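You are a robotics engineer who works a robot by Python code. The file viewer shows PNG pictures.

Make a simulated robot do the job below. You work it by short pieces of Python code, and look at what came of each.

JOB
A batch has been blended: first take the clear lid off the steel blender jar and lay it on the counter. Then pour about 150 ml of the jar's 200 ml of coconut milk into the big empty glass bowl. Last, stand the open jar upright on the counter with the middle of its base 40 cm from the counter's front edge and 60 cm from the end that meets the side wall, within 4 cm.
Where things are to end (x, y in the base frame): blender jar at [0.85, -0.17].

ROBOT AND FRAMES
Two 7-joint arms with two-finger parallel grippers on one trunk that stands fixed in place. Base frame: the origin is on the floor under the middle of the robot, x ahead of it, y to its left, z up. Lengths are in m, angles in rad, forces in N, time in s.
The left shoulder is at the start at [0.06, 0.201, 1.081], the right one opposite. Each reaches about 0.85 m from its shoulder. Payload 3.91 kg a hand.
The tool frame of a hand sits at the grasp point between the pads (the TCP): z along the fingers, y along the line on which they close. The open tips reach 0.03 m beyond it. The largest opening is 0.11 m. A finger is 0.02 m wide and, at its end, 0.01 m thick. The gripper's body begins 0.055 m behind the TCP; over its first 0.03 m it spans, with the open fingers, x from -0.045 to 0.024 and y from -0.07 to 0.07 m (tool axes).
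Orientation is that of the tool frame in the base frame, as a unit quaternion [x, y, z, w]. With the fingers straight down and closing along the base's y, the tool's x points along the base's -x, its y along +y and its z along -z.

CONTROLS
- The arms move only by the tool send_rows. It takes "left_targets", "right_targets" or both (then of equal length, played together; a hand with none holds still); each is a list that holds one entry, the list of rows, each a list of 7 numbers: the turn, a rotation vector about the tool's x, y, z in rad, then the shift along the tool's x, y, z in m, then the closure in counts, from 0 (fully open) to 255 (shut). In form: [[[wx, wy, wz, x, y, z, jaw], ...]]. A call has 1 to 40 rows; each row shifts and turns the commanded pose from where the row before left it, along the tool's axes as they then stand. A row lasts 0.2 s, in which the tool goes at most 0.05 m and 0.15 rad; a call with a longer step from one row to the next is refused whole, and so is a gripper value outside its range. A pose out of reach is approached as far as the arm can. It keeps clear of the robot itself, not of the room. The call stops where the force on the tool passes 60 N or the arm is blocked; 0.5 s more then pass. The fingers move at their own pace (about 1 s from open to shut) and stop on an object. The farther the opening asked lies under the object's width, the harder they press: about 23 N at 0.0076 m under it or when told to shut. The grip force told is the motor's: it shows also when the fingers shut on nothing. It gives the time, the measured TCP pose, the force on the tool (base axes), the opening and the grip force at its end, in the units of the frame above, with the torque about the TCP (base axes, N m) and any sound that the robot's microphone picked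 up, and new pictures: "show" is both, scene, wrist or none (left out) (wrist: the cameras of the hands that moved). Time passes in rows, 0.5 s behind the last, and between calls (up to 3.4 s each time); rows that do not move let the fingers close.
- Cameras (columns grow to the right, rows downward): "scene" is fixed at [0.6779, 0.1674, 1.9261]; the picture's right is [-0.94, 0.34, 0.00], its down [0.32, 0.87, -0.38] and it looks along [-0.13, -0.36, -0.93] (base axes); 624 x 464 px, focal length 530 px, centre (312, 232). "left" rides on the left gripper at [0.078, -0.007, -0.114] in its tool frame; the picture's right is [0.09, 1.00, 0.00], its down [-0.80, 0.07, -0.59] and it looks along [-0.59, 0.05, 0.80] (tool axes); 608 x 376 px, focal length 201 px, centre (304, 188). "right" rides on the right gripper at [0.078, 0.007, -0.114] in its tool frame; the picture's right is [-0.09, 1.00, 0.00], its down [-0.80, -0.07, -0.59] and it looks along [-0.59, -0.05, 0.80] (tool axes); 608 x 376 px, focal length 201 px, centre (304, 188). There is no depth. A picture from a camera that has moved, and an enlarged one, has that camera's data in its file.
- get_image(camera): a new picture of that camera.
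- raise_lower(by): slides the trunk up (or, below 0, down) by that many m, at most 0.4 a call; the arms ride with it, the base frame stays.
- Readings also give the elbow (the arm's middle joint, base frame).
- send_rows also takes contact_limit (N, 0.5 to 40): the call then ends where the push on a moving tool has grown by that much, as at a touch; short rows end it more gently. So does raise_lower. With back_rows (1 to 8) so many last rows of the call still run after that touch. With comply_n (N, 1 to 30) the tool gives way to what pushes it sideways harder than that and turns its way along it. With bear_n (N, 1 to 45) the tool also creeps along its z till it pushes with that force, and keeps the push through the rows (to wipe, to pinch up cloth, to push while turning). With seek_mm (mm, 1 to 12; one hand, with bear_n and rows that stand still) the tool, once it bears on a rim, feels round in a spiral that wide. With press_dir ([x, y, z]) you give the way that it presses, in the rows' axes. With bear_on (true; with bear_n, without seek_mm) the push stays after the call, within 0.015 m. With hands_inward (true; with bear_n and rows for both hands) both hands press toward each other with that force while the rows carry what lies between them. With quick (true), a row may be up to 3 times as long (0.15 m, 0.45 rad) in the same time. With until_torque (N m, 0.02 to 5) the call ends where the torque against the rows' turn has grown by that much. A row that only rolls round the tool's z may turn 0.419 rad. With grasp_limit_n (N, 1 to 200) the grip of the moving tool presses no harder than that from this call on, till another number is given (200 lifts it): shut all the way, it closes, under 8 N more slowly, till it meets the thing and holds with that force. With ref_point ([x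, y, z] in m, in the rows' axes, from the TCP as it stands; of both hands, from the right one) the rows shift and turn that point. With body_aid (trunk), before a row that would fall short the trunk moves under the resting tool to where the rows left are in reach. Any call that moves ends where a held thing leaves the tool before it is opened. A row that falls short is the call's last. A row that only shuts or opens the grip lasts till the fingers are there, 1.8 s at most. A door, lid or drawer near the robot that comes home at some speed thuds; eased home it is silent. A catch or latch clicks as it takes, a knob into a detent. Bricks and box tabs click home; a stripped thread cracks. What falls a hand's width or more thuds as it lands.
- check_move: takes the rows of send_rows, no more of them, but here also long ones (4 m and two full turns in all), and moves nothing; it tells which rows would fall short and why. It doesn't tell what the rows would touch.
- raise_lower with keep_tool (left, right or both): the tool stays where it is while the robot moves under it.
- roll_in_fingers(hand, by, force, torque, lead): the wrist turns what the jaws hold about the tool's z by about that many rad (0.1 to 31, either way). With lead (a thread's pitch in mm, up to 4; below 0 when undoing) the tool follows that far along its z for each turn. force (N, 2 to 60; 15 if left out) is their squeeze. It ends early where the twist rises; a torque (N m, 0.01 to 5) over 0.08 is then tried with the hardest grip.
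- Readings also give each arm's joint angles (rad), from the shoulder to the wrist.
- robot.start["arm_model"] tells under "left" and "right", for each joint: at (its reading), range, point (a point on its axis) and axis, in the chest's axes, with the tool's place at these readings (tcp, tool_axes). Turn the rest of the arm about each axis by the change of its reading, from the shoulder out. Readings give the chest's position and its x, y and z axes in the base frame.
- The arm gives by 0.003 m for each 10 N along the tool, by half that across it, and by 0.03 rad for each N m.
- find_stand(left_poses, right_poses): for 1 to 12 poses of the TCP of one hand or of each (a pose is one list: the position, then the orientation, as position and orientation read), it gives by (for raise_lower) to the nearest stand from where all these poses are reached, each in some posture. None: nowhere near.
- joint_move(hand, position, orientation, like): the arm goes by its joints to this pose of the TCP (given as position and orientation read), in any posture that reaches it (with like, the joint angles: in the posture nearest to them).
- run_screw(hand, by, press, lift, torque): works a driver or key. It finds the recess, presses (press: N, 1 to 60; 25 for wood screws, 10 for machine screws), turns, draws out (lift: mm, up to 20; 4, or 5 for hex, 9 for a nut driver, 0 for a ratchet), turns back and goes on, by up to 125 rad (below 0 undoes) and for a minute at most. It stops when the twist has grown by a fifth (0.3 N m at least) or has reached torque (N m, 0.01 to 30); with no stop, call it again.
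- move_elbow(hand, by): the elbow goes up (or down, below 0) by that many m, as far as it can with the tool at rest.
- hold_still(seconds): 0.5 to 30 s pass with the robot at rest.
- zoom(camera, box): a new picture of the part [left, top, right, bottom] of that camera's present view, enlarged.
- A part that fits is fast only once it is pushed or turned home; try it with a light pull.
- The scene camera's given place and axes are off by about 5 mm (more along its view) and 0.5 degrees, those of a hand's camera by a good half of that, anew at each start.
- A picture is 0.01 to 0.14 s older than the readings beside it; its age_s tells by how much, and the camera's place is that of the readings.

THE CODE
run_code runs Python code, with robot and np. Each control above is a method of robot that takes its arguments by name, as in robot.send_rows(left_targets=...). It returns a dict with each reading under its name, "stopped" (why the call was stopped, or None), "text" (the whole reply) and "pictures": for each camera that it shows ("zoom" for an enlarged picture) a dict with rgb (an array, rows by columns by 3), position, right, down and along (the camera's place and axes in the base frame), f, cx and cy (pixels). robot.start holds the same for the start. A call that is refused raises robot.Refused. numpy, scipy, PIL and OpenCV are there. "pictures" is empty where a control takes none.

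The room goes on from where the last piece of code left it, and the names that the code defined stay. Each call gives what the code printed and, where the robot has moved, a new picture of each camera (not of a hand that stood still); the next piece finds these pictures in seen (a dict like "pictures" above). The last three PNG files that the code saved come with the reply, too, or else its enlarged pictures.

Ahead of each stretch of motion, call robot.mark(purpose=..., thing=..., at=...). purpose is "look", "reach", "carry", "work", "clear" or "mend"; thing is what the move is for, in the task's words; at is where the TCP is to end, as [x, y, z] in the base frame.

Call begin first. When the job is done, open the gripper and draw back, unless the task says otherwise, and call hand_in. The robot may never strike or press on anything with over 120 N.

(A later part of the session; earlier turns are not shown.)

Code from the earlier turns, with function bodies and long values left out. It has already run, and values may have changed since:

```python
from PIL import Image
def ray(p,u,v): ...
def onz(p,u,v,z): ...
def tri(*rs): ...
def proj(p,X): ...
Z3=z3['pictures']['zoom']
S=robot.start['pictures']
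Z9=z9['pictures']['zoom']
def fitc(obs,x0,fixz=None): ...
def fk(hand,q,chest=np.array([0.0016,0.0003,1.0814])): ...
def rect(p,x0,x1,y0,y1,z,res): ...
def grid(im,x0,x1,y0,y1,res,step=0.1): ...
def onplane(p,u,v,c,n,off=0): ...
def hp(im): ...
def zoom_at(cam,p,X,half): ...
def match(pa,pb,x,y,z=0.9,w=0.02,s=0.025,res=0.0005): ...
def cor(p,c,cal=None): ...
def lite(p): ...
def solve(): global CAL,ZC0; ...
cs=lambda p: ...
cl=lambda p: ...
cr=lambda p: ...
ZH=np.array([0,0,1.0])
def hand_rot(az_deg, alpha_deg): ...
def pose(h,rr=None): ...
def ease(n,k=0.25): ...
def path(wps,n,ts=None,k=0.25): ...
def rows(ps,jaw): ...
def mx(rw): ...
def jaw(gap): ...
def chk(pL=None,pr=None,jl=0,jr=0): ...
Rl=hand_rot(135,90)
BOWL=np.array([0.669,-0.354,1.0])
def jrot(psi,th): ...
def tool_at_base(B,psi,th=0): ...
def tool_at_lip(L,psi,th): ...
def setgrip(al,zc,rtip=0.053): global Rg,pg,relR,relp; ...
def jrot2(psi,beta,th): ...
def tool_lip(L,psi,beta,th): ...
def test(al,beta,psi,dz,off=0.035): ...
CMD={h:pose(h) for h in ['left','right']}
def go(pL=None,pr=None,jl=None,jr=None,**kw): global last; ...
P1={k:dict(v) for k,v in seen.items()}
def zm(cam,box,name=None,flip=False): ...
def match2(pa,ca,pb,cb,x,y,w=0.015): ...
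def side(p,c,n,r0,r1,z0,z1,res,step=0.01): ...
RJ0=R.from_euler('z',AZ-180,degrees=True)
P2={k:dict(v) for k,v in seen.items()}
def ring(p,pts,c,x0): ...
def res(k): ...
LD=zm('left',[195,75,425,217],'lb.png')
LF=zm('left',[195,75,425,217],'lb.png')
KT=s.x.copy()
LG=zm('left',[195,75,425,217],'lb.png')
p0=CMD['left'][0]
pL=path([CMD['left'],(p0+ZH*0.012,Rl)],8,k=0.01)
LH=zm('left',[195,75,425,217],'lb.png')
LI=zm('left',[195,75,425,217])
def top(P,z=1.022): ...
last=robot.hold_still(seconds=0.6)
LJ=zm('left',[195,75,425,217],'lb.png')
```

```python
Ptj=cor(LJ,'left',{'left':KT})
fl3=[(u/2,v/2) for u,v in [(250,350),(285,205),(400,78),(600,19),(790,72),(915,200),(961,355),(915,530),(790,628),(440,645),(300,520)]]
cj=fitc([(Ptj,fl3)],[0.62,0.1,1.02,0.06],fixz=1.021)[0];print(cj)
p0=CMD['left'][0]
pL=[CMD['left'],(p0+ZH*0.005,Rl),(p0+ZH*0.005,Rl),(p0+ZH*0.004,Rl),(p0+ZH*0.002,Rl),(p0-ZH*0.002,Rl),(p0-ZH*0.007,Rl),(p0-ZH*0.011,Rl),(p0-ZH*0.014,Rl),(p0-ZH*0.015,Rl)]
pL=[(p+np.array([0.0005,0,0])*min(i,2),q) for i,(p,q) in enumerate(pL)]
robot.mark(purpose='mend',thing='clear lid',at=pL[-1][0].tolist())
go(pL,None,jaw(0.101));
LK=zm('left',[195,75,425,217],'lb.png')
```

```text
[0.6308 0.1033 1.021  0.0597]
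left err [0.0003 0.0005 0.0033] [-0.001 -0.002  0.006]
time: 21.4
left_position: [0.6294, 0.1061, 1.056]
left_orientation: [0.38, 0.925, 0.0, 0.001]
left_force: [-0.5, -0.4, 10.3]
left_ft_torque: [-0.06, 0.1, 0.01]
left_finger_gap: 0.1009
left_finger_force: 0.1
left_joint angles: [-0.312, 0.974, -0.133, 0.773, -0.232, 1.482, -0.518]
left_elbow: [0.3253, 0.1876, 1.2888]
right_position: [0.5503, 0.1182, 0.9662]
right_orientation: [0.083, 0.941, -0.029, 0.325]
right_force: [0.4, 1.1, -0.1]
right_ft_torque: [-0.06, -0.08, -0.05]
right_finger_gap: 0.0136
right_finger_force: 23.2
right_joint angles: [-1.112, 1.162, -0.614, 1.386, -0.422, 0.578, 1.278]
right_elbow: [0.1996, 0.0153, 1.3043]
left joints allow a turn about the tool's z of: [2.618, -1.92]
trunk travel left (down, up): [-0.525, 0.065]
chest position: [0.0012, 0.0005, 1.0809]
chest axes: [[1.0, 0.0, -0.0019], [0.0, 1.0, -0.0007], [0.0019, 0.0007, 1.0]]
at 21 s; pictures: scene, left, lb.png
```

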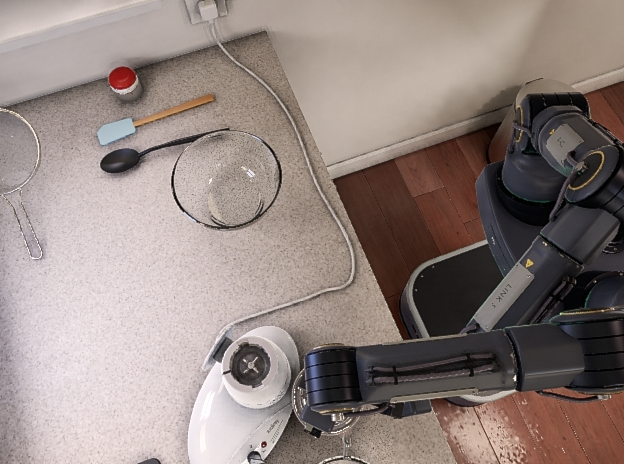

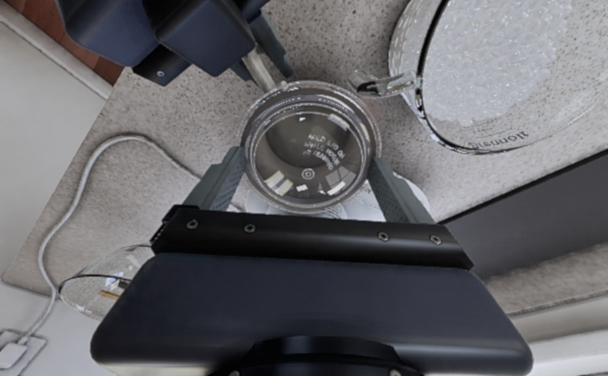

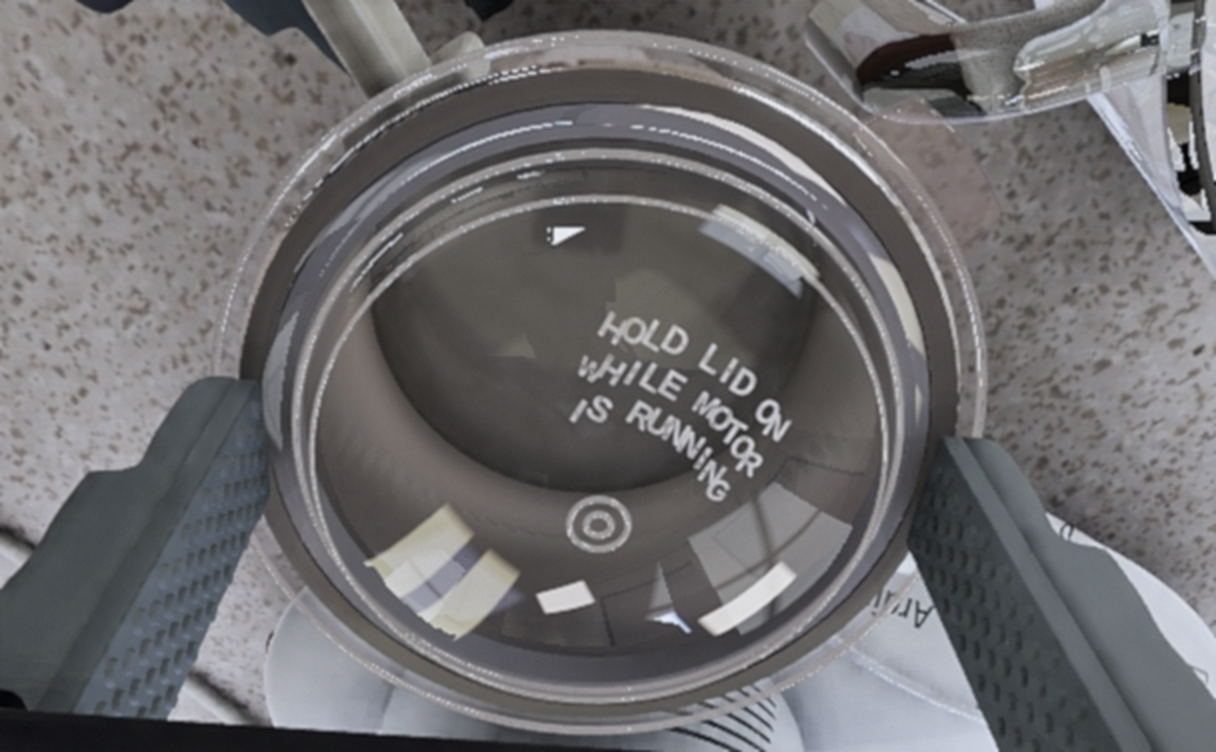

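```python
p0=CMD['left'][0]
robot.mark(purpose='mend',thing='clear lid',at=(p0+ZH*0.009).tolist())
go([CMD['left']]*4,None,jaw(0.079));
go(path([CMD['left'],(p0+ZH*0.009,Rl)],3,k=0.01),None,jaw(0.079));
LL=zm('left',[195,75,425,217],'lb.png')
```

```text
left err [-0.0001  0.0006  0.0034] [-0.003 -0.003  0.006]
time: 22.6
left_position: [0.629, 0.1062, 1.0561]
left_orientation: [0.38, 0.925, -0.001, 0.002]
left_force: [0.2, 0.5, 9.7]
left_mean force: [-0.91, 0.0, 10.14]
left_ft_torque: [0.04, 0.06, 0.0]
left_finger_gap: 0.0892
left_finger_force: 22.5
left_joint angles: [-0.312, 0.972, -0.133, 0.775, -0.23, 1.48, -0.518]
left_elbow: [0.3253, 0.1876, 1.2888]
right_position: [0.5502, 0.1183, 0.9662]
right_orientation: [0.083, 0.941, -0.029, 0.325]
right_force: [-0.7, 0.4, 1.0]
right_mean force: [0.15, 0.16, 0.1]
right_ft_torque: [-0.28, 0.14, -0.11]
right_finger_gap: 0.0136
right_finger_force: 23.2
right_joint angles: [-1.11, 1.162, -0.613, 1.384, -0.422, 0.579, 1.276]
right_elbow: [0.1938, 0.015, 1.2999]
left joints allow a turn about the tool's z of: [2.618, -1.92]
trunk travel left (down, up): [-0.525, 0.065]
chest position: [0.0009, 0.0005, 1.0807]
chest axes: [[1.0, 0.0, -0.0016], [0.0, 1.0, -0.0007], [0.0016, 0.0007, 1.0]]
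left err [-0.0007  0.0002 -0.0019] [-0.002 -0.004  0.006]
time: 23.7
left_position: [0.6284, 0.1058, 1.0598]
left_orientation: [0.38, 0.925, 0.0, 0.002]
left_force: [-0.7, 1.3, -0.9]
left_ft_torque: [-0.01, 0.01, -0.03]
left_finger_gap: 0.0892
left_finger_force: 22.7
left_joint angles: [-0.318, 0.967, -0.133, 0.768, -0.232, 1.491, -0.517]
left_elbow: [0.3244, 0.1868, 1.2907]
right_position: [0.5506, 0.1184, 0.9662]
right_orientation: [0.083, 0.942, -0.029, 0.325]
right_force: [-0.1, -0.3, 1.3]
right_ft_torque: [-0.07, 0.04, 0.03]
right_finger_gap: 0.0136
right_finger_force: 23.4
right_joint angles: [-1.112, 1.161, -0.614, 1.386, -0.422, 0.578, 1.276]
right_elbow: [0.1974, 0.0164, 1.3064]
left joints allow a turn about the tool's z of: [2.618, -2.094]
trunk travel left (down, up): [-0.525, 0.065]
chest position: [0.0028, 0.002, 1.0803]
chest axes: [[1.0, 0.0, -0.0025], [0.0, 1.0, -0.0009], [0.0025, 0.0009, 1.0]]
heard: pop
at 24 s; pictures: scene, left, lb.png
```

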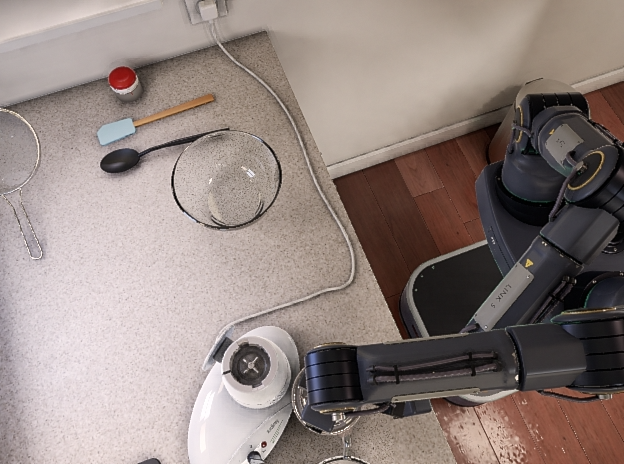

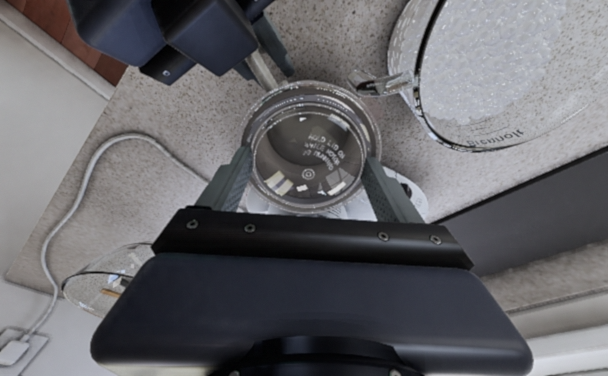

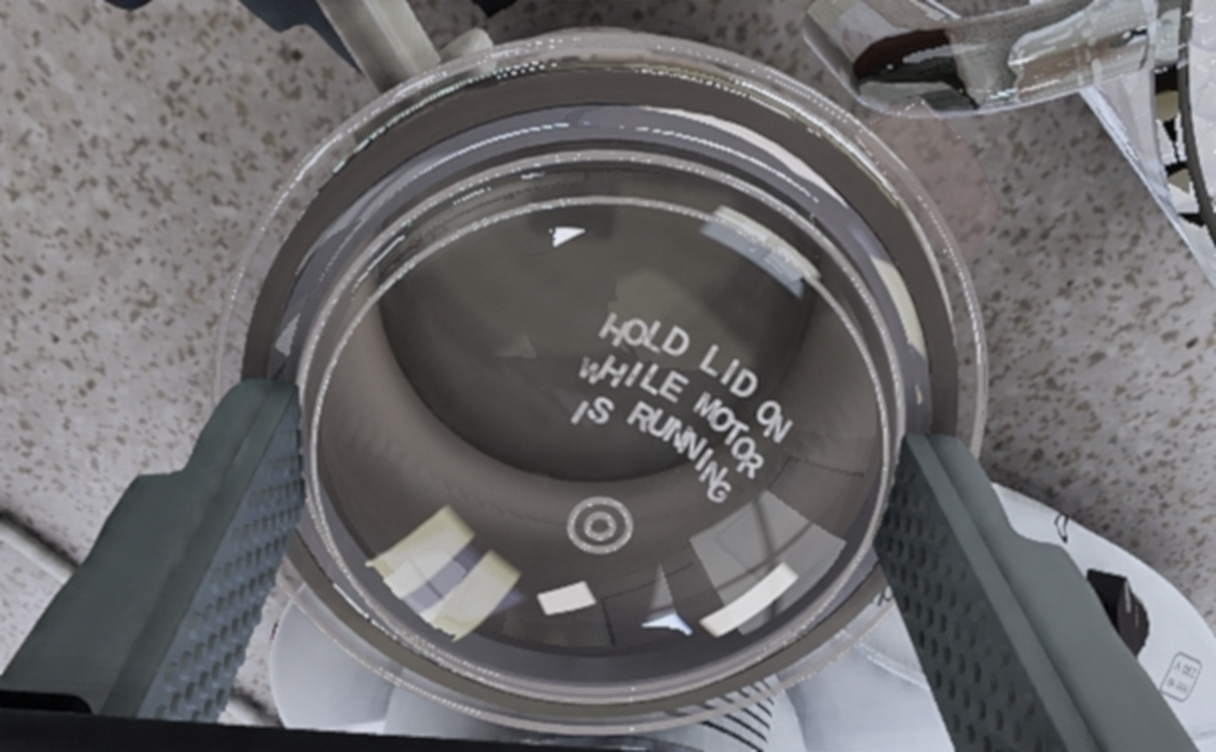

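```python
p0=CMD['left'][0]
robot.mark(purpose='work',thing='clear lid',at=(p0+ZH*0.012).tolist())
go(path([CMD['left'],(p0+ZH*0.012,Rl)],5,k=0.3),None,jaw(0.079),grasp_limit_n=9);
LM=zm('left',[195,75,425,217],'lb.png')
```

```text
left err [-0.0007  0.     -0.0007] [-0.003 -0.003  0.006]
time: 25.2
left_position: [0.6284, 0.1056, 1.073]
left_orientation: [0.38, 0.925, -0.001, 0.002]
left_force: [-0.3, 1.5, -0.4]
left_ft_torque: [0.03, 0.0, 0.01]
left_finger_gap: 0.0898
left_finger_force: 9.7
left_joint angles: [-0.321, 0.965, -0.131, 0.733, -0.23, 1.529, -0.52]
left_elbow: [0.3205, 0.1839, 1.2923]
right_position: [0.5505, 0.1185, 0.9662]
right_orientation: [0.083, 0.942, -0.029, 0.325]
right_force: [0.1, 0.8, 0.1]
right_ft_torque: [-0.01, 0.07, 0.1]
right_finger_gap: 0.0136
right_finger_force: 22.5
right_joint angles: [-1.112, 1.161, -0.614, 1.386, -0.422, 0.578, 1.276]
right_elbow: [0.1963, 0.0113, 1.3051]
left joints allow a turn about the tool's z of: [2.618, -2.094]
trunk travel left (down, up): [-0.525, 0.065]
chest position: [0.0026, 0.002, 1.0803]
chest axes: [[1.0, 0.0, -0.0024], [0.0, 1.0, -0.0008], [0.0024, 0.0008, 1.0]]
at 25 s; pictures: scene, left, lb.png
```

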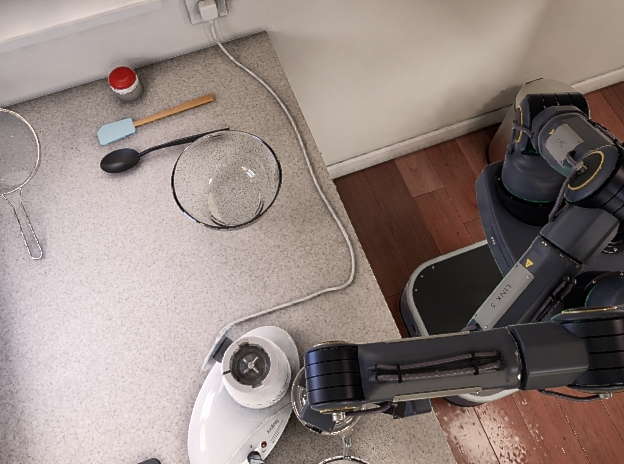

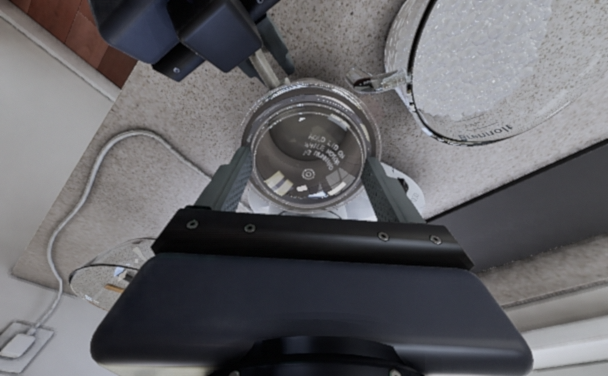

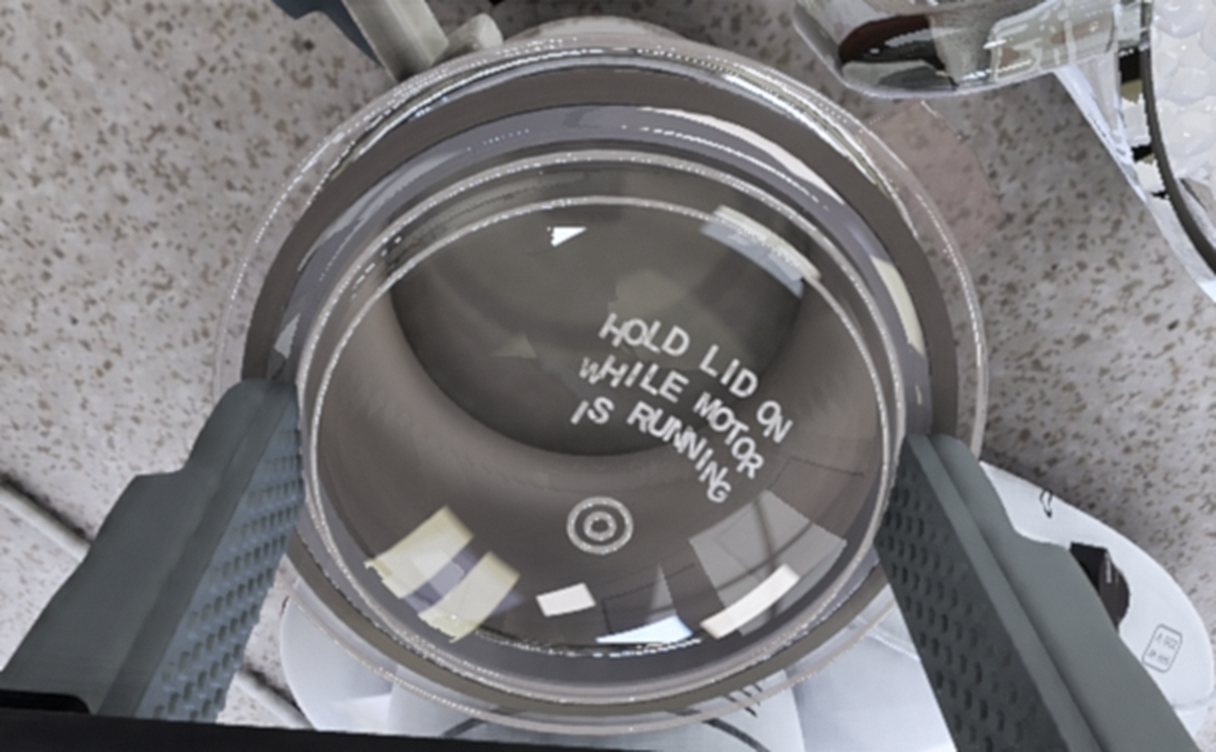

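```python
a=(0.4,1.0,-0.05,0.7)
Image.fromarray(np.hstack([grid(rect(cl(P['left']),*a,0.9,0.0012),*a,0.0012) for P in [P1,seen]])).save('map.png')
j1=[(318,120),(328,85),(350,62),(380,55),(408,65),(421,125),(400,150),(370,162),(340,158),(323,140)]
j2=[(402,80),(408,45),(422,15),(407,108),(420,130),(440,140),(470,142)]
j3=[(u/2,v/2) for u,v in [(680,600),(720,505),(820,462),(900,465),(1000,510),(1043,580)]]
print(fitc([(cl(P1['left']),j1),(cl(P2['left']),j2),(cl(Z3),[(340,298),(360,255),(410,230),(450,226),(500,240),(523,285)])],[0.65,0.29,1.02,0.07]))
```

```text
(array([0.6621, 0.2705, 1.0151, 0.0748]), array([ 0.0013,  0.0021,  0.0032,  0.0001, -0.002 ,  0.0025,  0.0021,
       -0.0001,  0.0012,  0.0008, -0.0021, -0.0021, -0.0034, -0.0027,
       -0.0014, -0.0017, -0.0008,  0.0009,  0.0038,  0.0018,  0.0003,
       -0.0006, -0.0031]))
at 25 s; pictures: map.png
```

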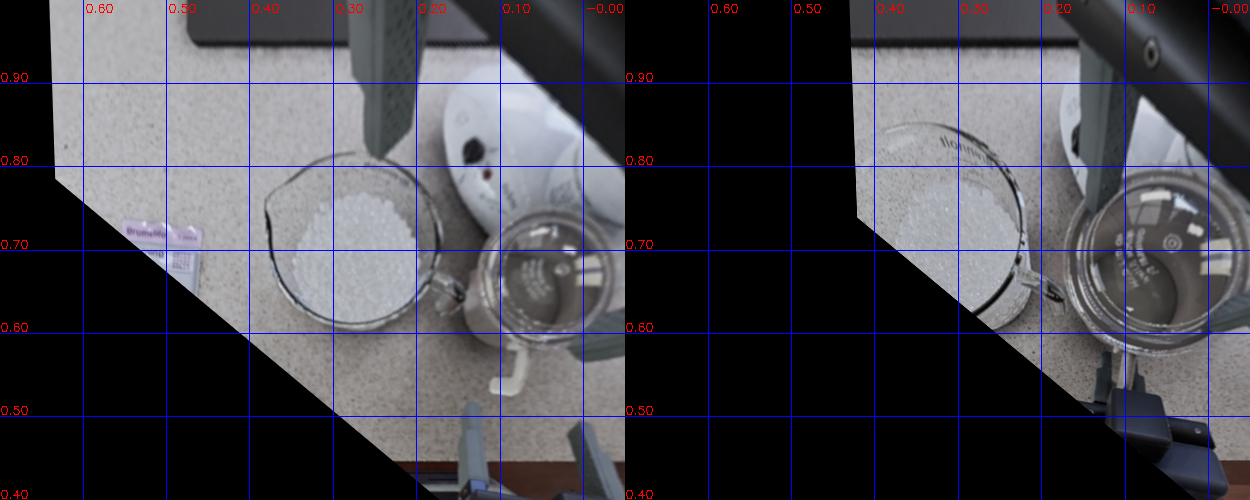

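```python
lp=np.array([0.54,0.385,0.964])
wp=[CMD['left']]+[(np.array(p),Rl) for p in [(0.629,0.125,1.102),(0.617,0.24,1.105),(0.565,0.35,1.09),(0.542,0.383,1.04),lp]]
pL=path(wp,22,k=0.25);print(mx(rows(pL,0)));t=chk(pL,None,jaw(0.079));print(t)
if 'every row' in t:
    robot.mark(purpose='carry',thing='clear lid',at=[0.54,0.385,0.948])
    go(pL,None,jaw(0.079))
    if not last['stopped'] and last['left_finger_force']>5:
        go(path([CMD['left'],(lp-ZH*0.028,Rl)],10,k=0.01),None,jaw(0.079),contact_limit=3)
    LN=zm('left',[195,75,425,217],'lb.png')
```

```text
(np.float64(0.0), np.float64(0.0272))
every row is in reach
left err [-0.0005  0.0004 -0.0021] [ 0.003 -0.003  0.004]
time: 30.0
left_position: [0.5395, 0.3854, 0.9619]
left_orientation: [0.381, 0.925, 0.002, 0.001]
left_force: [0.6, 0.7, -0.9]
left_ft_torque: [0.03, -0.02, 0.01]
left_finger_gap: 0.0898
left_finger_force: 10.3
left_joint angles: [0.176, 0.67, -0.178, 1.304, -0.258, 1.073, -0.981]
left_elbow: [0.2677, 0.3279, 1.3163]
right_position: [0.5503, 0.1187, 0.9662]
right_orientation: [0.082, 0.942, -0.028, 0.324]
right_force: [0.2, 1.2, -1.1]
right_ft_torque: [-0.05, 0.04, 0.1]
right_finger_gap: 0.0136
right_finger_force: 22.9
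right_joint angles: [-1.11, 1.159, -0.613, 1.388, -0.422, 0.578, 1.274]
right_elbow: [0.1979, 0.0145, 1.304]
left joints allow a turn about the tool's z of: [2.269, -4.538]
trunk travel left (down, up): [-0.525, 0.065]
chest position: [0.0029, 0.0014, 1.0806]
chest axes: [[1.0, 0.0, -0.0022], [0.0, 1.0, -0.0016], [0.0022, 0.0016, 1.0]]
left err [-0.0014  0.0011  0.0048] [0.003 0.001 0.003]
time: 32.5
left_position: [0.5386, 0.3861, 0.9408]
left_orientation: [0.381, 0.924, 0.001, -0.001]
left_force: [-0.5, -0.3, 0.9]
left_ft_torque: [-0.07, 0.07, -0.04]
left_finger_gap: 0.0898
left_finger_force: 10.2
left_joint angles: [0.195, 0.703, -0.178, 1.318, -0.257, 1.025, -0.983]
left_elbow: [0.2779, 0.3306, 1.3105]
right_position: [0.5503, 0.1187, 0.9662]
right_orientation: [0.082, 0.942, -0.028, 0.324]
right_force: [-0.9, 1.5, -0.3]
right_ft_torque: [-0.1, 0.08, 0.05]
right_finger_gap: 0.0136
right_finger_force: 22.6
right_joint angles: [-1.11, 1.161, -0.613, 1.388, -0.422, 0.578, 1.274]
right_elbow: [0.1979, 0.0145, 1.304]
left joints allow a turn about the tool's z of: [2.269, -4.538]
trunk travel left (down, up): [-0.525, 0.065]
chest position: [0.0027, 0.0014, 1.0806]
chest axes: [[1.0, 0.0, -0.0021], [0.0, 1.0, -0.0015], [0.0021, 0.0015, 1.0]]
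stopped in row 10 (left hand): the force on the tool changed by as much as was asked; the commanded pose now lies on the row's line, as far along as the tool got
at 32 s; pictures: scene, left, lb.png
```

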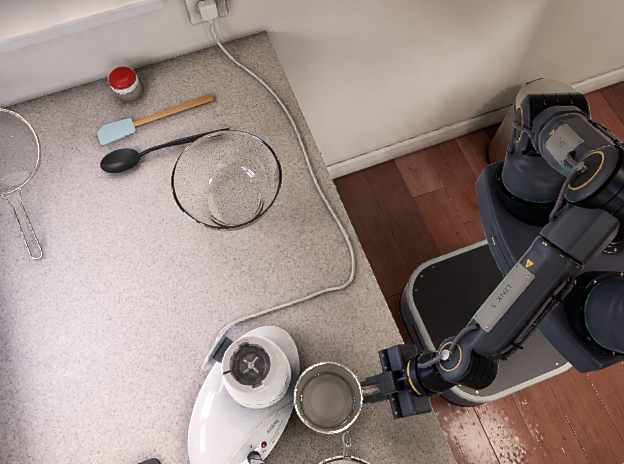

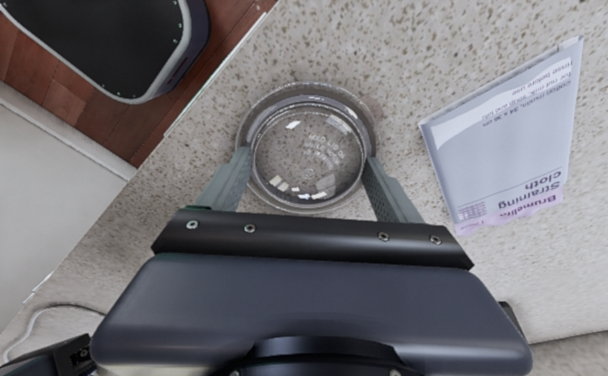

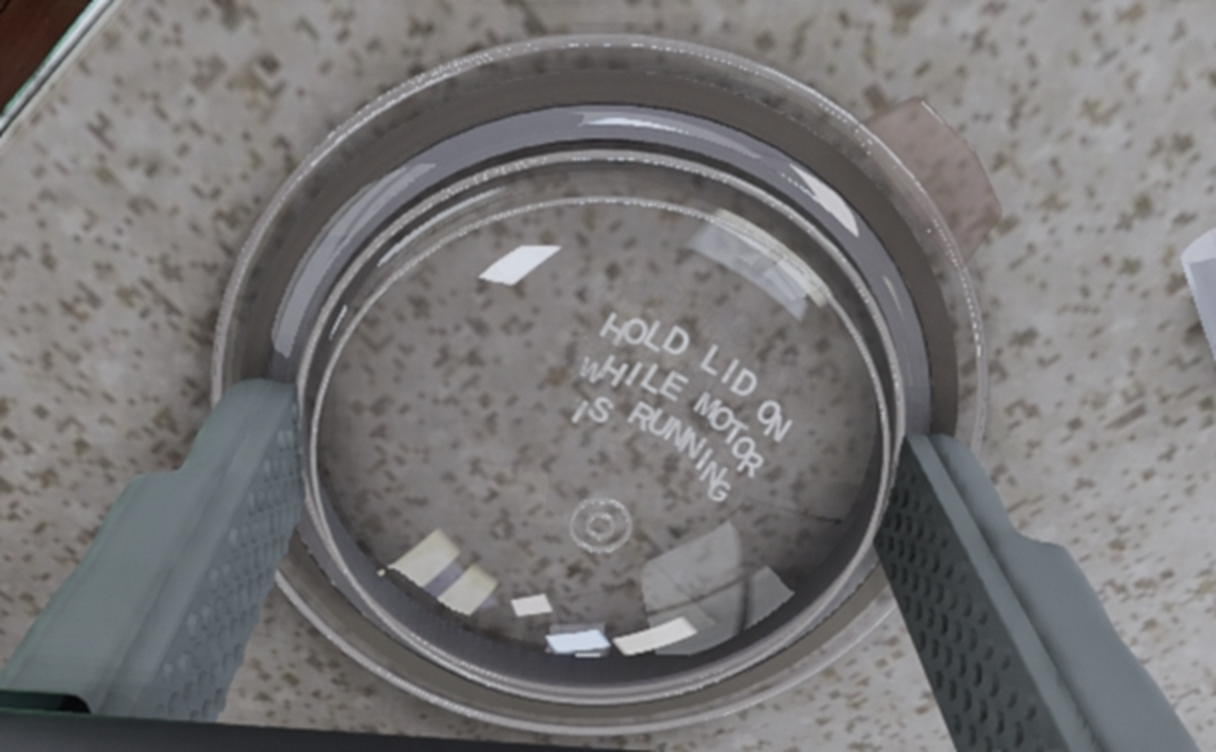

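```python
SK=zm('scene',[276,358,382,437],'la.png')
# jar in the right grip, from the measured pose
pgm,Rgm=pose('right')
J0=np.array([0.6275,0.1046,0.90])
relR=RJ0.inv()*Rgm;relp=RJ0.inv().apply(pgm-J0);print(relp)
sc=cs(S['scene'])
def seg_d(a,b,X):
    t=np.clip((X-a)@(b-a)/((b-a)@(b-a)),0,1);return np.linalg.norm(a+t*(b-a)-X)
for beta,psi in [(35,-10),(35,5),(35,20),(35,40),(45,0),(45,20),(-35,-40),(-35,-60)]:
    d=np.array([np.cos(np.radians(psi+beta)),np.sin(np.radians(psi+beta)),0])
    L=BOWL-d*0.03+[-0.01,0,0];L[2]=1.04
    p,q=tool_lip(L,psi,beta,74)
    pts=[p+q.apply(v) for v in [(0,0,-0.07),(0,0.07,-0.07),(0,-0.07,-0.07),(-0.045,0,-0.07),(0,0,-0.14),(0,0,-0.205)]]
    print(beta,psi,p.round(3),pts[-1].round(3),[round(seg_d(sc['position'],L,X),3) for X in pts])
```

```text
[-0.0784768   0.00020622  0.0662    ]
35 -10 [ 0.534 -0.363  1.141] [ 0.618 -0.244  1.285] [np.float64(0.086), np.float64(0.095), np.float64(0.124), np.float64(0.048), np.float64(0.058), np.float64(0.034)]
35 5 [ 0.54  -0.395  1.141] [ 0.591 -0.258  1.285] [np.float64(0.101), np.float64(0.112), np.float64(0.133), np.float64(0.06), np.float64(0.081), np.float64(0.063)]
35 20 [ 0.555 -0.424  1.141] [ 0.569 -0.279  1.285] [np.float64(0.115), np.float64(0.129), np.float64(0.139), np.float64(0.071), np.float64(0.103), np.float64(0.093)]
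35 40 [ 0.585 -0.455  1.141] [ 0.549 -0.314  1.285] [np.float64(0.129), np.float64(0.146), np.float64(0.145), np.float64(0.084), np.float64(0.128), np.float64(0.13)]
45 0 [ 0.539 -0.396  1.133] [ 0.568 -0.241  1.263] [np.float64(0.104), np.float64(0.121), np.float64(0.128), np.float64(0.061), np.float64(0.089), np.float64(0.08)]
45 20 [ 0.56  -0.434  1.133] [ 0.535 -0.278  1.263] [np.float64(0.122), np.float64(0.138), np.float64(0.139), np.float64(0.077), np.float64(0.12), np.float64(0.123)]
-35 -40 [ 0.585 -0.252  1.141] [ 0.548 -0.394  1.285] [np.float64(0.098), np.float64(0.058), np.float64(0.145), np.float64(0.085), np.float64(0.152), np.float64(0.21)]
-35 -60 [ 0.625 -0.233  1.141] [ 0.541 -0.354  1.285] [np.float64(0.074), np.float64(0.045), np.float64(0.127), np.float64(0.072), np.float64(0.132), np.float64(0.191)]
at 32 s; pictures: la.png
```

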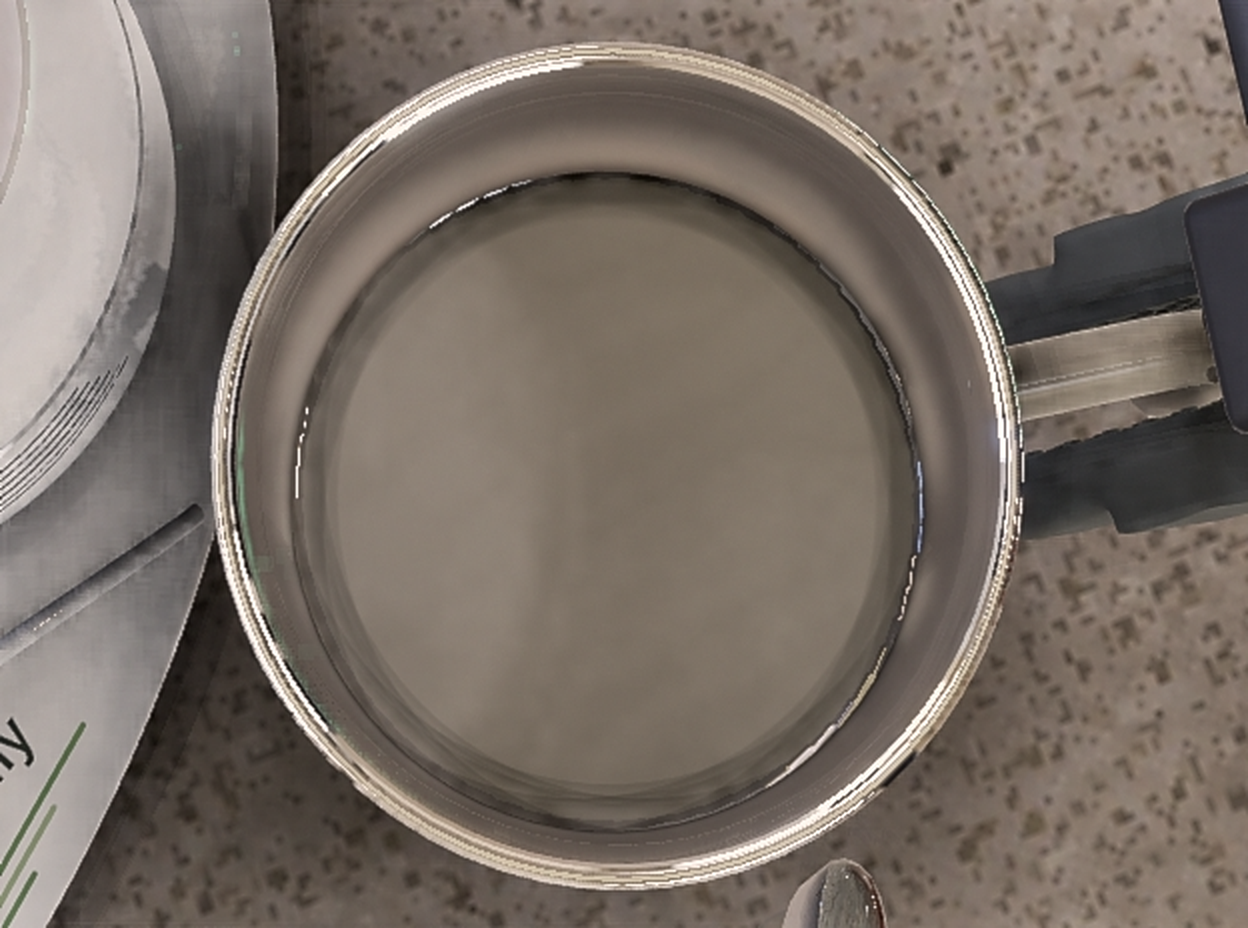

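```python
h=lambda L:[(u/2,v/2) for u,v in L]
print('rim out',fitc([(cs(SK),h([(212,465),(330,170),(618,41),(905,170),(1025,465),(905,765),(618,891),(330,765)]))],[0.62,0.1,1.02,0.06],fixz=1.02))
print('rim in',fitc([(cs(SK),h([(236,465),(618,66),(1000,465),(618,864)]))],[0.62,0.1,1.02,0.06],fixz=1.02))
for zz in (0.945,0.955): print('milk',fitc([(cs(SK),h([(295,500),(390,270),(608,174),(830,270),(922,500),(830,735),(610,831),(388,735)]))],[0.62,0.1,1.02,0.06],fixz=zz))
p0=pose('left')[0];CMD['left']=(p0,Rl)
Rpk=hand_rot(118,55);ppk=np.array([0.48,0.33,1.17])
pL=[CMD['left']]*3+path([CMD['left'],(p0+ZH*0.06,Rl),(ppk,Rpk)],12,ts=[0,0.28,1])[1:]
t=chk(pL,None,0);print(t,mx(rows(pL,0)))
if 'every row' in t:
    robot.mark(purpose='clear',thing='clear lid',at=ppk.tolist())
    go(pL,None,0,grasp_limit_n=200)
```

```text
rim out (array([0.6272, 0.106 , 1.02  , 0.0568]), array([ 0.    , -0.0005,  0.0003,  0.0001,  0.0001, -0.0004,  0.0001,
        0.0003,  0.    ]))
rim in (array([0.6272, 0.106 , 1.02  , 0.0535]), array([-0.,  0., -0.,  0.,  0.]))
milk (array([0.6263, 0.1056, 0.945 , 0.0473]), array([ 0.0001, -0.0004,  0.0001,  0.0003, -0.0001, -0.0003,  0.0001,
        0.0002,  0.    ]))
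milk (array([0.6269, 0.1063, 0.955 , 0.0469]), array([ 0.0001, -0.0004,  0.0001,  0.0003, -0.0001, -0.0003,  0.0001,
        0.0002,  0.    ]))
every row is in reach (np.float64(0.104), np.float64(0.0317))
left err [ 0.0002 -0.0013  0.    ] [ 0.003 -0.002  0.002]
time: 36.2
left_position: [0.4802, 0.3287, 1.17]
left_orientation: [0.491, 0.818, -0.153, 0.258]
left_force: [-0.5, -0.1, -0.1]
left_ft_torque: [0.01, -0.01, -0.02]
left_finger_gap: 0.1096
left_finger_force: 0.1
left_joint angles: [0.398, 0.215, 0.079, 1.386, 0.262, 1.342, -1.491]
left_elbow: [0.1259, 0.3399, 1.3798]
right_position: [0.5503, 0.1187, 0.9662]
right_orientation: [0.083, 0.942, -0.029, 0.325]
right_force: [0.1, 1.2, -0.6]
right_ft_torque: [-0.11, 0.05, 0.07]
right_finger_gap: 0.0136
right_finger_force: 23.0
right_joint angles: [-1.11, 1.161, -0.613, 1.386, -0.422, 0.578, 1.274]
right_elbow: [0.1979, 0.0145, 1.304]
left joints allow a turn about the tool's z of: [1.571, -4.538]
trunk travel left (down, up): [-0.525, 0.065]
chest position: [0.0028, 0.0018, 1.0823]
chest axes: [[1.0, 0.0, -0.0017], [0.0, 1.0, -0.0016], [0.0017, 0.0016, 1.0]]
at 36 s; pictures: scene, left
```

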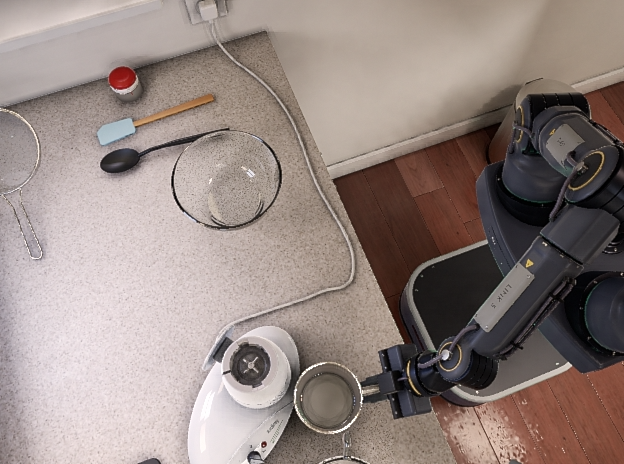

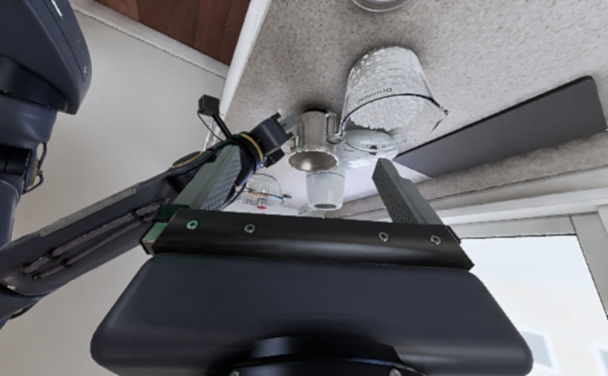

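```python
P3={k:dict(v) for k,v in seen.items()}
LO=zm('left',[235,100,405,205],'lb.png')
LP=zm('left',[225,160,355,215],'la.png')
print('blender top',fitc([(cs(Z9),[(197,250),(215,205),(257,188),(300,205),(319,250),(300,293),(257,310),(215,293)]),(cl(P3['left']),[(309,206),(325,203),(341,205),(325,211)])],[0.72,0.0,1.05,0.05]))
```

```text
blender top (array([0.7288, 0.0229, 1.0902, 0.0443]), array([-0.0015,  0.001 ,  0.0005,  0.0001,  0.0008, -0.0003, -0.0028,
       -0.0033, -0.0026, -0.    ,  0.0059,  0.0022]))
at 36 s; pictures: lb.png, la.png
```

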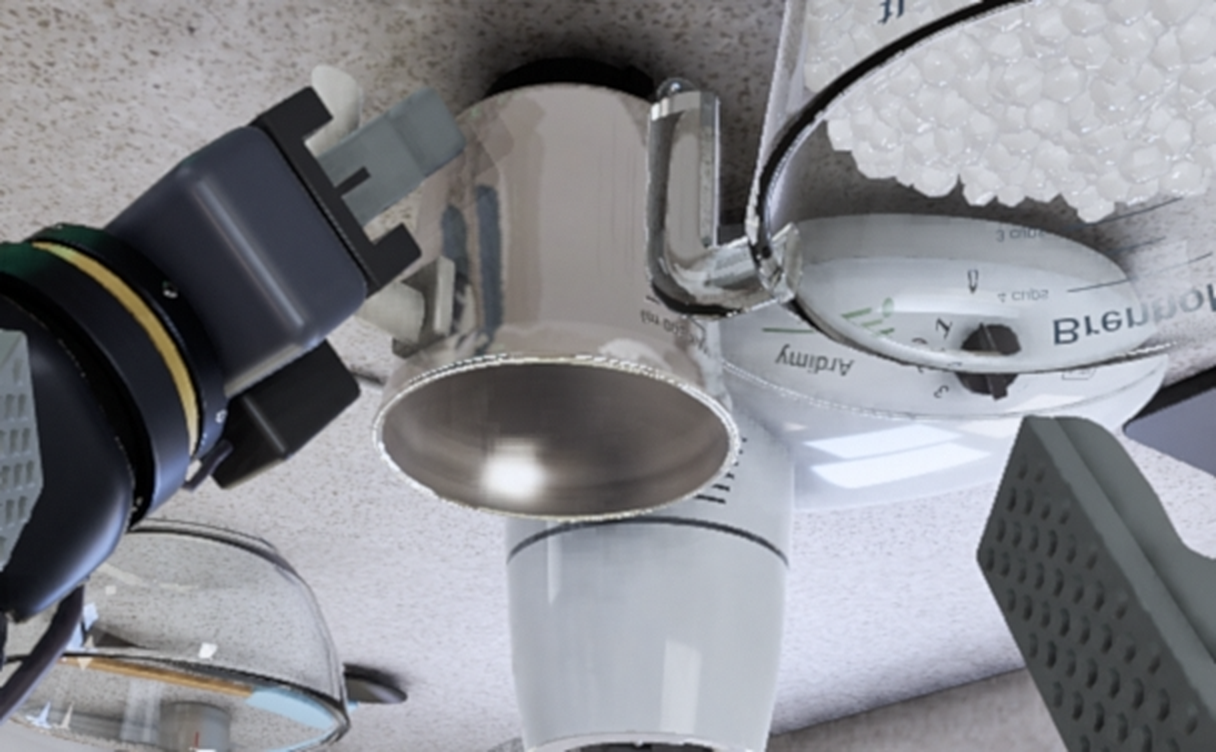

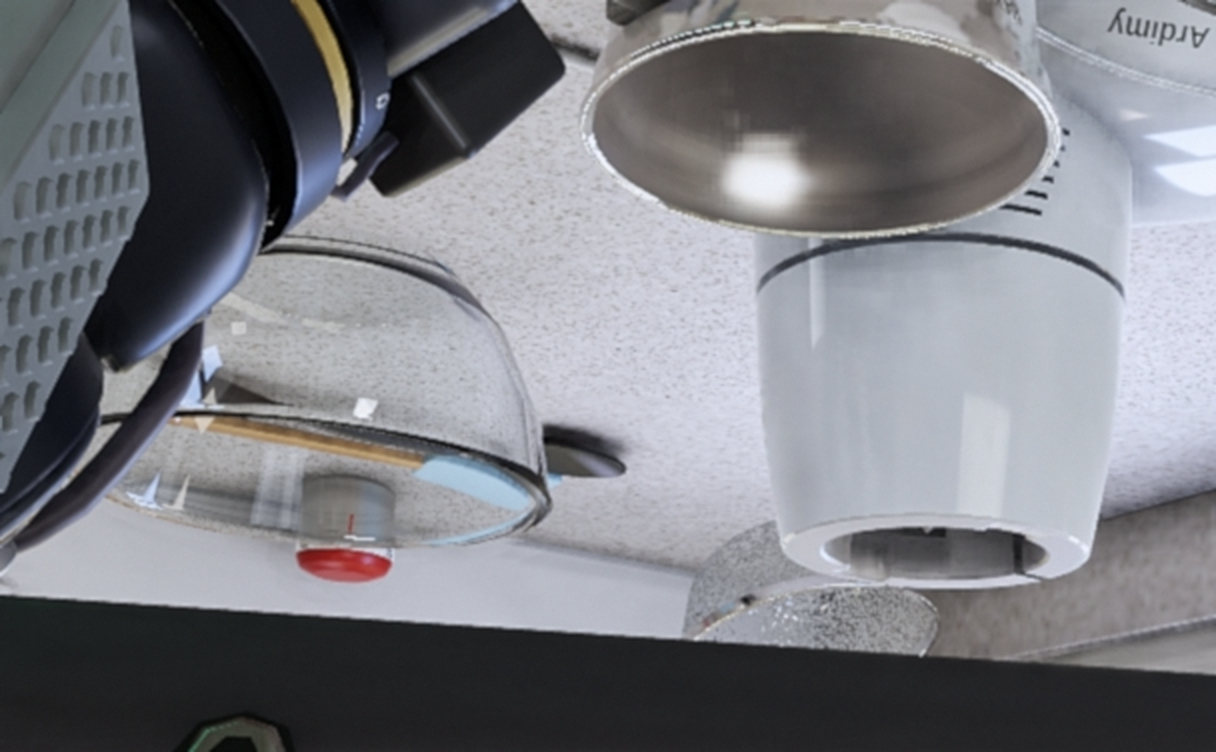

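```python
def vol(th,prof,lipr=None):
    zs=np.linspace(prof[0][0],prof[-1][0],400);r=np.interp(zs,*zip(*prof));t=np.radians(th)
    hts=zs*np.cos(t)-r*np.sin(t)
    lev=hts[-1]
    x0=np.clip((zs*np.cos(t)-lev)/np.sin(t)/r,-1,1)
    A=r**2*(np.arccos(x0)-x0*np.sqrt(1-x0**2))
    return np.trapezoid(A,zs)*1e6
prof1=[(0.020,0.040),(0.023,0.0445),(0.028,0.0465),(0.052,0.0475),(0.104,0.0505),(0.108,0.0535),(0.12,0.0535)]
prof2=[(0.020,0.046),(0.12,0.0515)]
for th in range(45,86,3): print(th,round(vol(th,prof1)),round(vol(th,prof2)))
LIP=np.array([0.056,0,0.120])
ang=np.linspace(0,2*np.pi,72)
jarpts=np.array([[r*np.cos(a),r*np.sin(a),z] for z,r in [(0,0.034),(0.01,0.04),(0.02,0.047),(0.03,0.049),(0.045,0.05),(0.06,0.051),(0.075,0.052),(0.09,0.053),(0.105,0.055),(0.12,0.057)] for a in ang]+[[-0.1,0,0.028],[-0.08,0,0.028]])
handpts=np.array([[x,y,z] for x in (-0.045,0.024) for y in (-0.07,0.07) for z in (-0.055,-0.085)]+[[0.105,y,z] for y in(-0.03,0.03) for z in(-0.1,-0.14)])
rimpts=BOWL+0.11*np.stack([np.cos(ang),np.sin(ang),0*ang],1)
def clear(p,q):
    Rj=q*relR.inv();B=p-Rj.apply(relp);X=np.vstack([B+Rj.apply(jarpts),p+q.apply(handpts)])
    return np.linalg.norm(X[:,None]-rimpts[None],axis=2).min().round(3),X[:,2].min().round(3)
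BETA,PSI=35,20
dP=np.array([np.cos(np.radians(PSI+BETA)),np.sin(np.radians(PSI+BETA)),0])
def lipat(th):
    off=np.interp(th,[0,25,45,60,75],[0.07,0.05,0.035,0.03,0.028]);hh=np.interp(th,[0,25,45,52,60,70,80],[1.145,1.13,1.098,1.082,1.067,1.05,1.04])
    L=BOWL-dP*off;L[2]=hh;return L
def pourpose(th): return tool_lip(lipat(th),PSI,BETA,th)
for th in [0,15,25,35,45,52,60,70,80]: print(th,lipat(th).round(3),clear(*pourpose(th)))
CMD['right']=(CMD['right'][0],CMD['right'][1])
lift=(CMD['right'][0]+np.array([-0.012,-0.004,0.03]),CMD['right'][1])
wps=[lift,tool_at_base([0.585,0.02,0.975],-8),tool_at_base([0.575,-0.14,1.03],2),tool_at_base([0.585,-0.33,1.035],14),pourpose(15)]
pr=[CMD['right']]+wps+[pourpose(t) for t in (30,45,55,65,72,80,65,45,25)]+[tool_at_base([0.72,-0.30,1.05],10),tool_at_base([0.84,-0.18,1.0],5),tool_at_base([0.85,-0.17,0.9],5)]
print(chk(None,pr,None,255))
```

```text
45 332 351
48 293 312
51 254 274
54 218 237
57 185 203
60 153 171
63 125 142
66 99 115
69 76 90
72 55 68
75 37 49
78 21 31
81 9 17
84 1 6
0 [ 0.629 -0.411  1.145] (np.float64(0.025), np.float64(1.025))
15 [ 0.636 -0.402  1.136] (np.float64(0.026), np.float64(1.026))
25 [ 0.64  -0.395  1.13 ] (np.float64(0.032), np.float64(1.031))
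35 [ 0.645 -0.389  1.114] (np.float64(0.034), np.float64(1.028))
45 [ 0.649 -0.383  1.098] (np.float64(0.034), np.float64(1.029))
52 [ 0.65  -0.381  1.082] (np.float64(0.029), np.float64(1.025))
60 [ 0.652 -0.379  1.067] (np.float64(0.027), np.float64(1.025))
70 [ 0.653 -0.377  1.05 ] (np.float64(0.027), np.float64(1.024))
80 [ 0.653 -0.377  1.04 ] (np.float64(0.032), np.float64(1.031))
every row is in reach
at 36 s; pictures: scene
```

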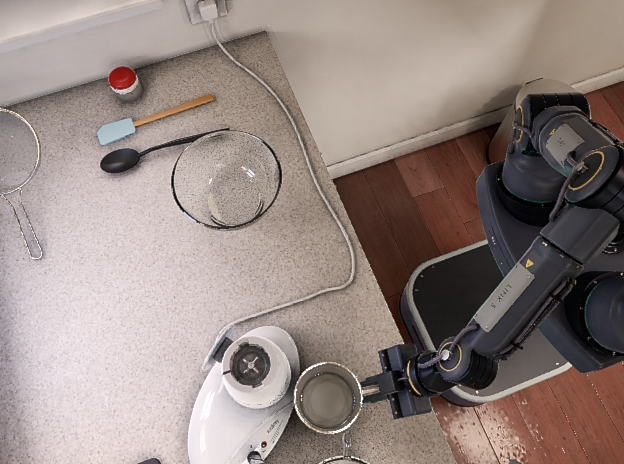

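```python
robot.mark(purpose='carry',thing='blender jar',at=lift[0].tolist())
go(None,path([CMD['right'],(CMD['right'][0]+[-0.002,0,0.012],lift[1]),lift],6,k=0.35)+[lift]*3,None,255);
RG=zm('right',[230,125,380,218],'ra.png')
LQ=zm('left',[235,100,405,205],'lb.png')
```

```text
right err [-0.0008  0.0009  0.0043] [-0.     0.001  0.   ]
time: 39.1
left_position: [0.48, 0.3283, 1.1699]
left_orientation: [0.491, 0.818, -0.153, 0.258]
left_force: [0.1, 0.9, 0.4]
left_mean force: [0.03, -0.04, 0.08]
left_ft_torque: [-0.01, 0.04, 0.02]
left_finger_gap: 0.1096
left_finger_force: 0.0
left_joint angles: [0.398, 0.213, 0.079, 1.389, 0.26, 1.342, -1.489]
left_elbow: [0.1259, 0.3399, 1.3798]
right_position: [0.5394, 0.1149, 0.9969]
right_orientation: [0.084, 0.942, -0.029, 0.324]
right_force: [-0.7, 0.9, -4.9]
right_mean force: [-0.04, -0.1, -5.64]
right_ft_torque: [0.04, 0.37, 0.0]
right_finger_gap: 0.0136
right_finger_force: 22.9
right_joint angles: [-1.143, 1.082, -0.616, 1.421, -0.424, 0.623, 1.251]
right_elbow: [0.1827, -0.0005, 1.3237]
right joints allow a turn about the tool's z of: [2.618, -4.712]
trunk travel left (down, up): [-0.525, 0.065]
chest position: [0.0033, 0.0018, 1.0823]
chest axes: [[1.0, 0.0, -0.0021], [0.0, 1.0, -0.0015], [0.0021, 0.0015, 1.0]]
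at 39 s; pictures: scene, right, ra.png, lb.png
```

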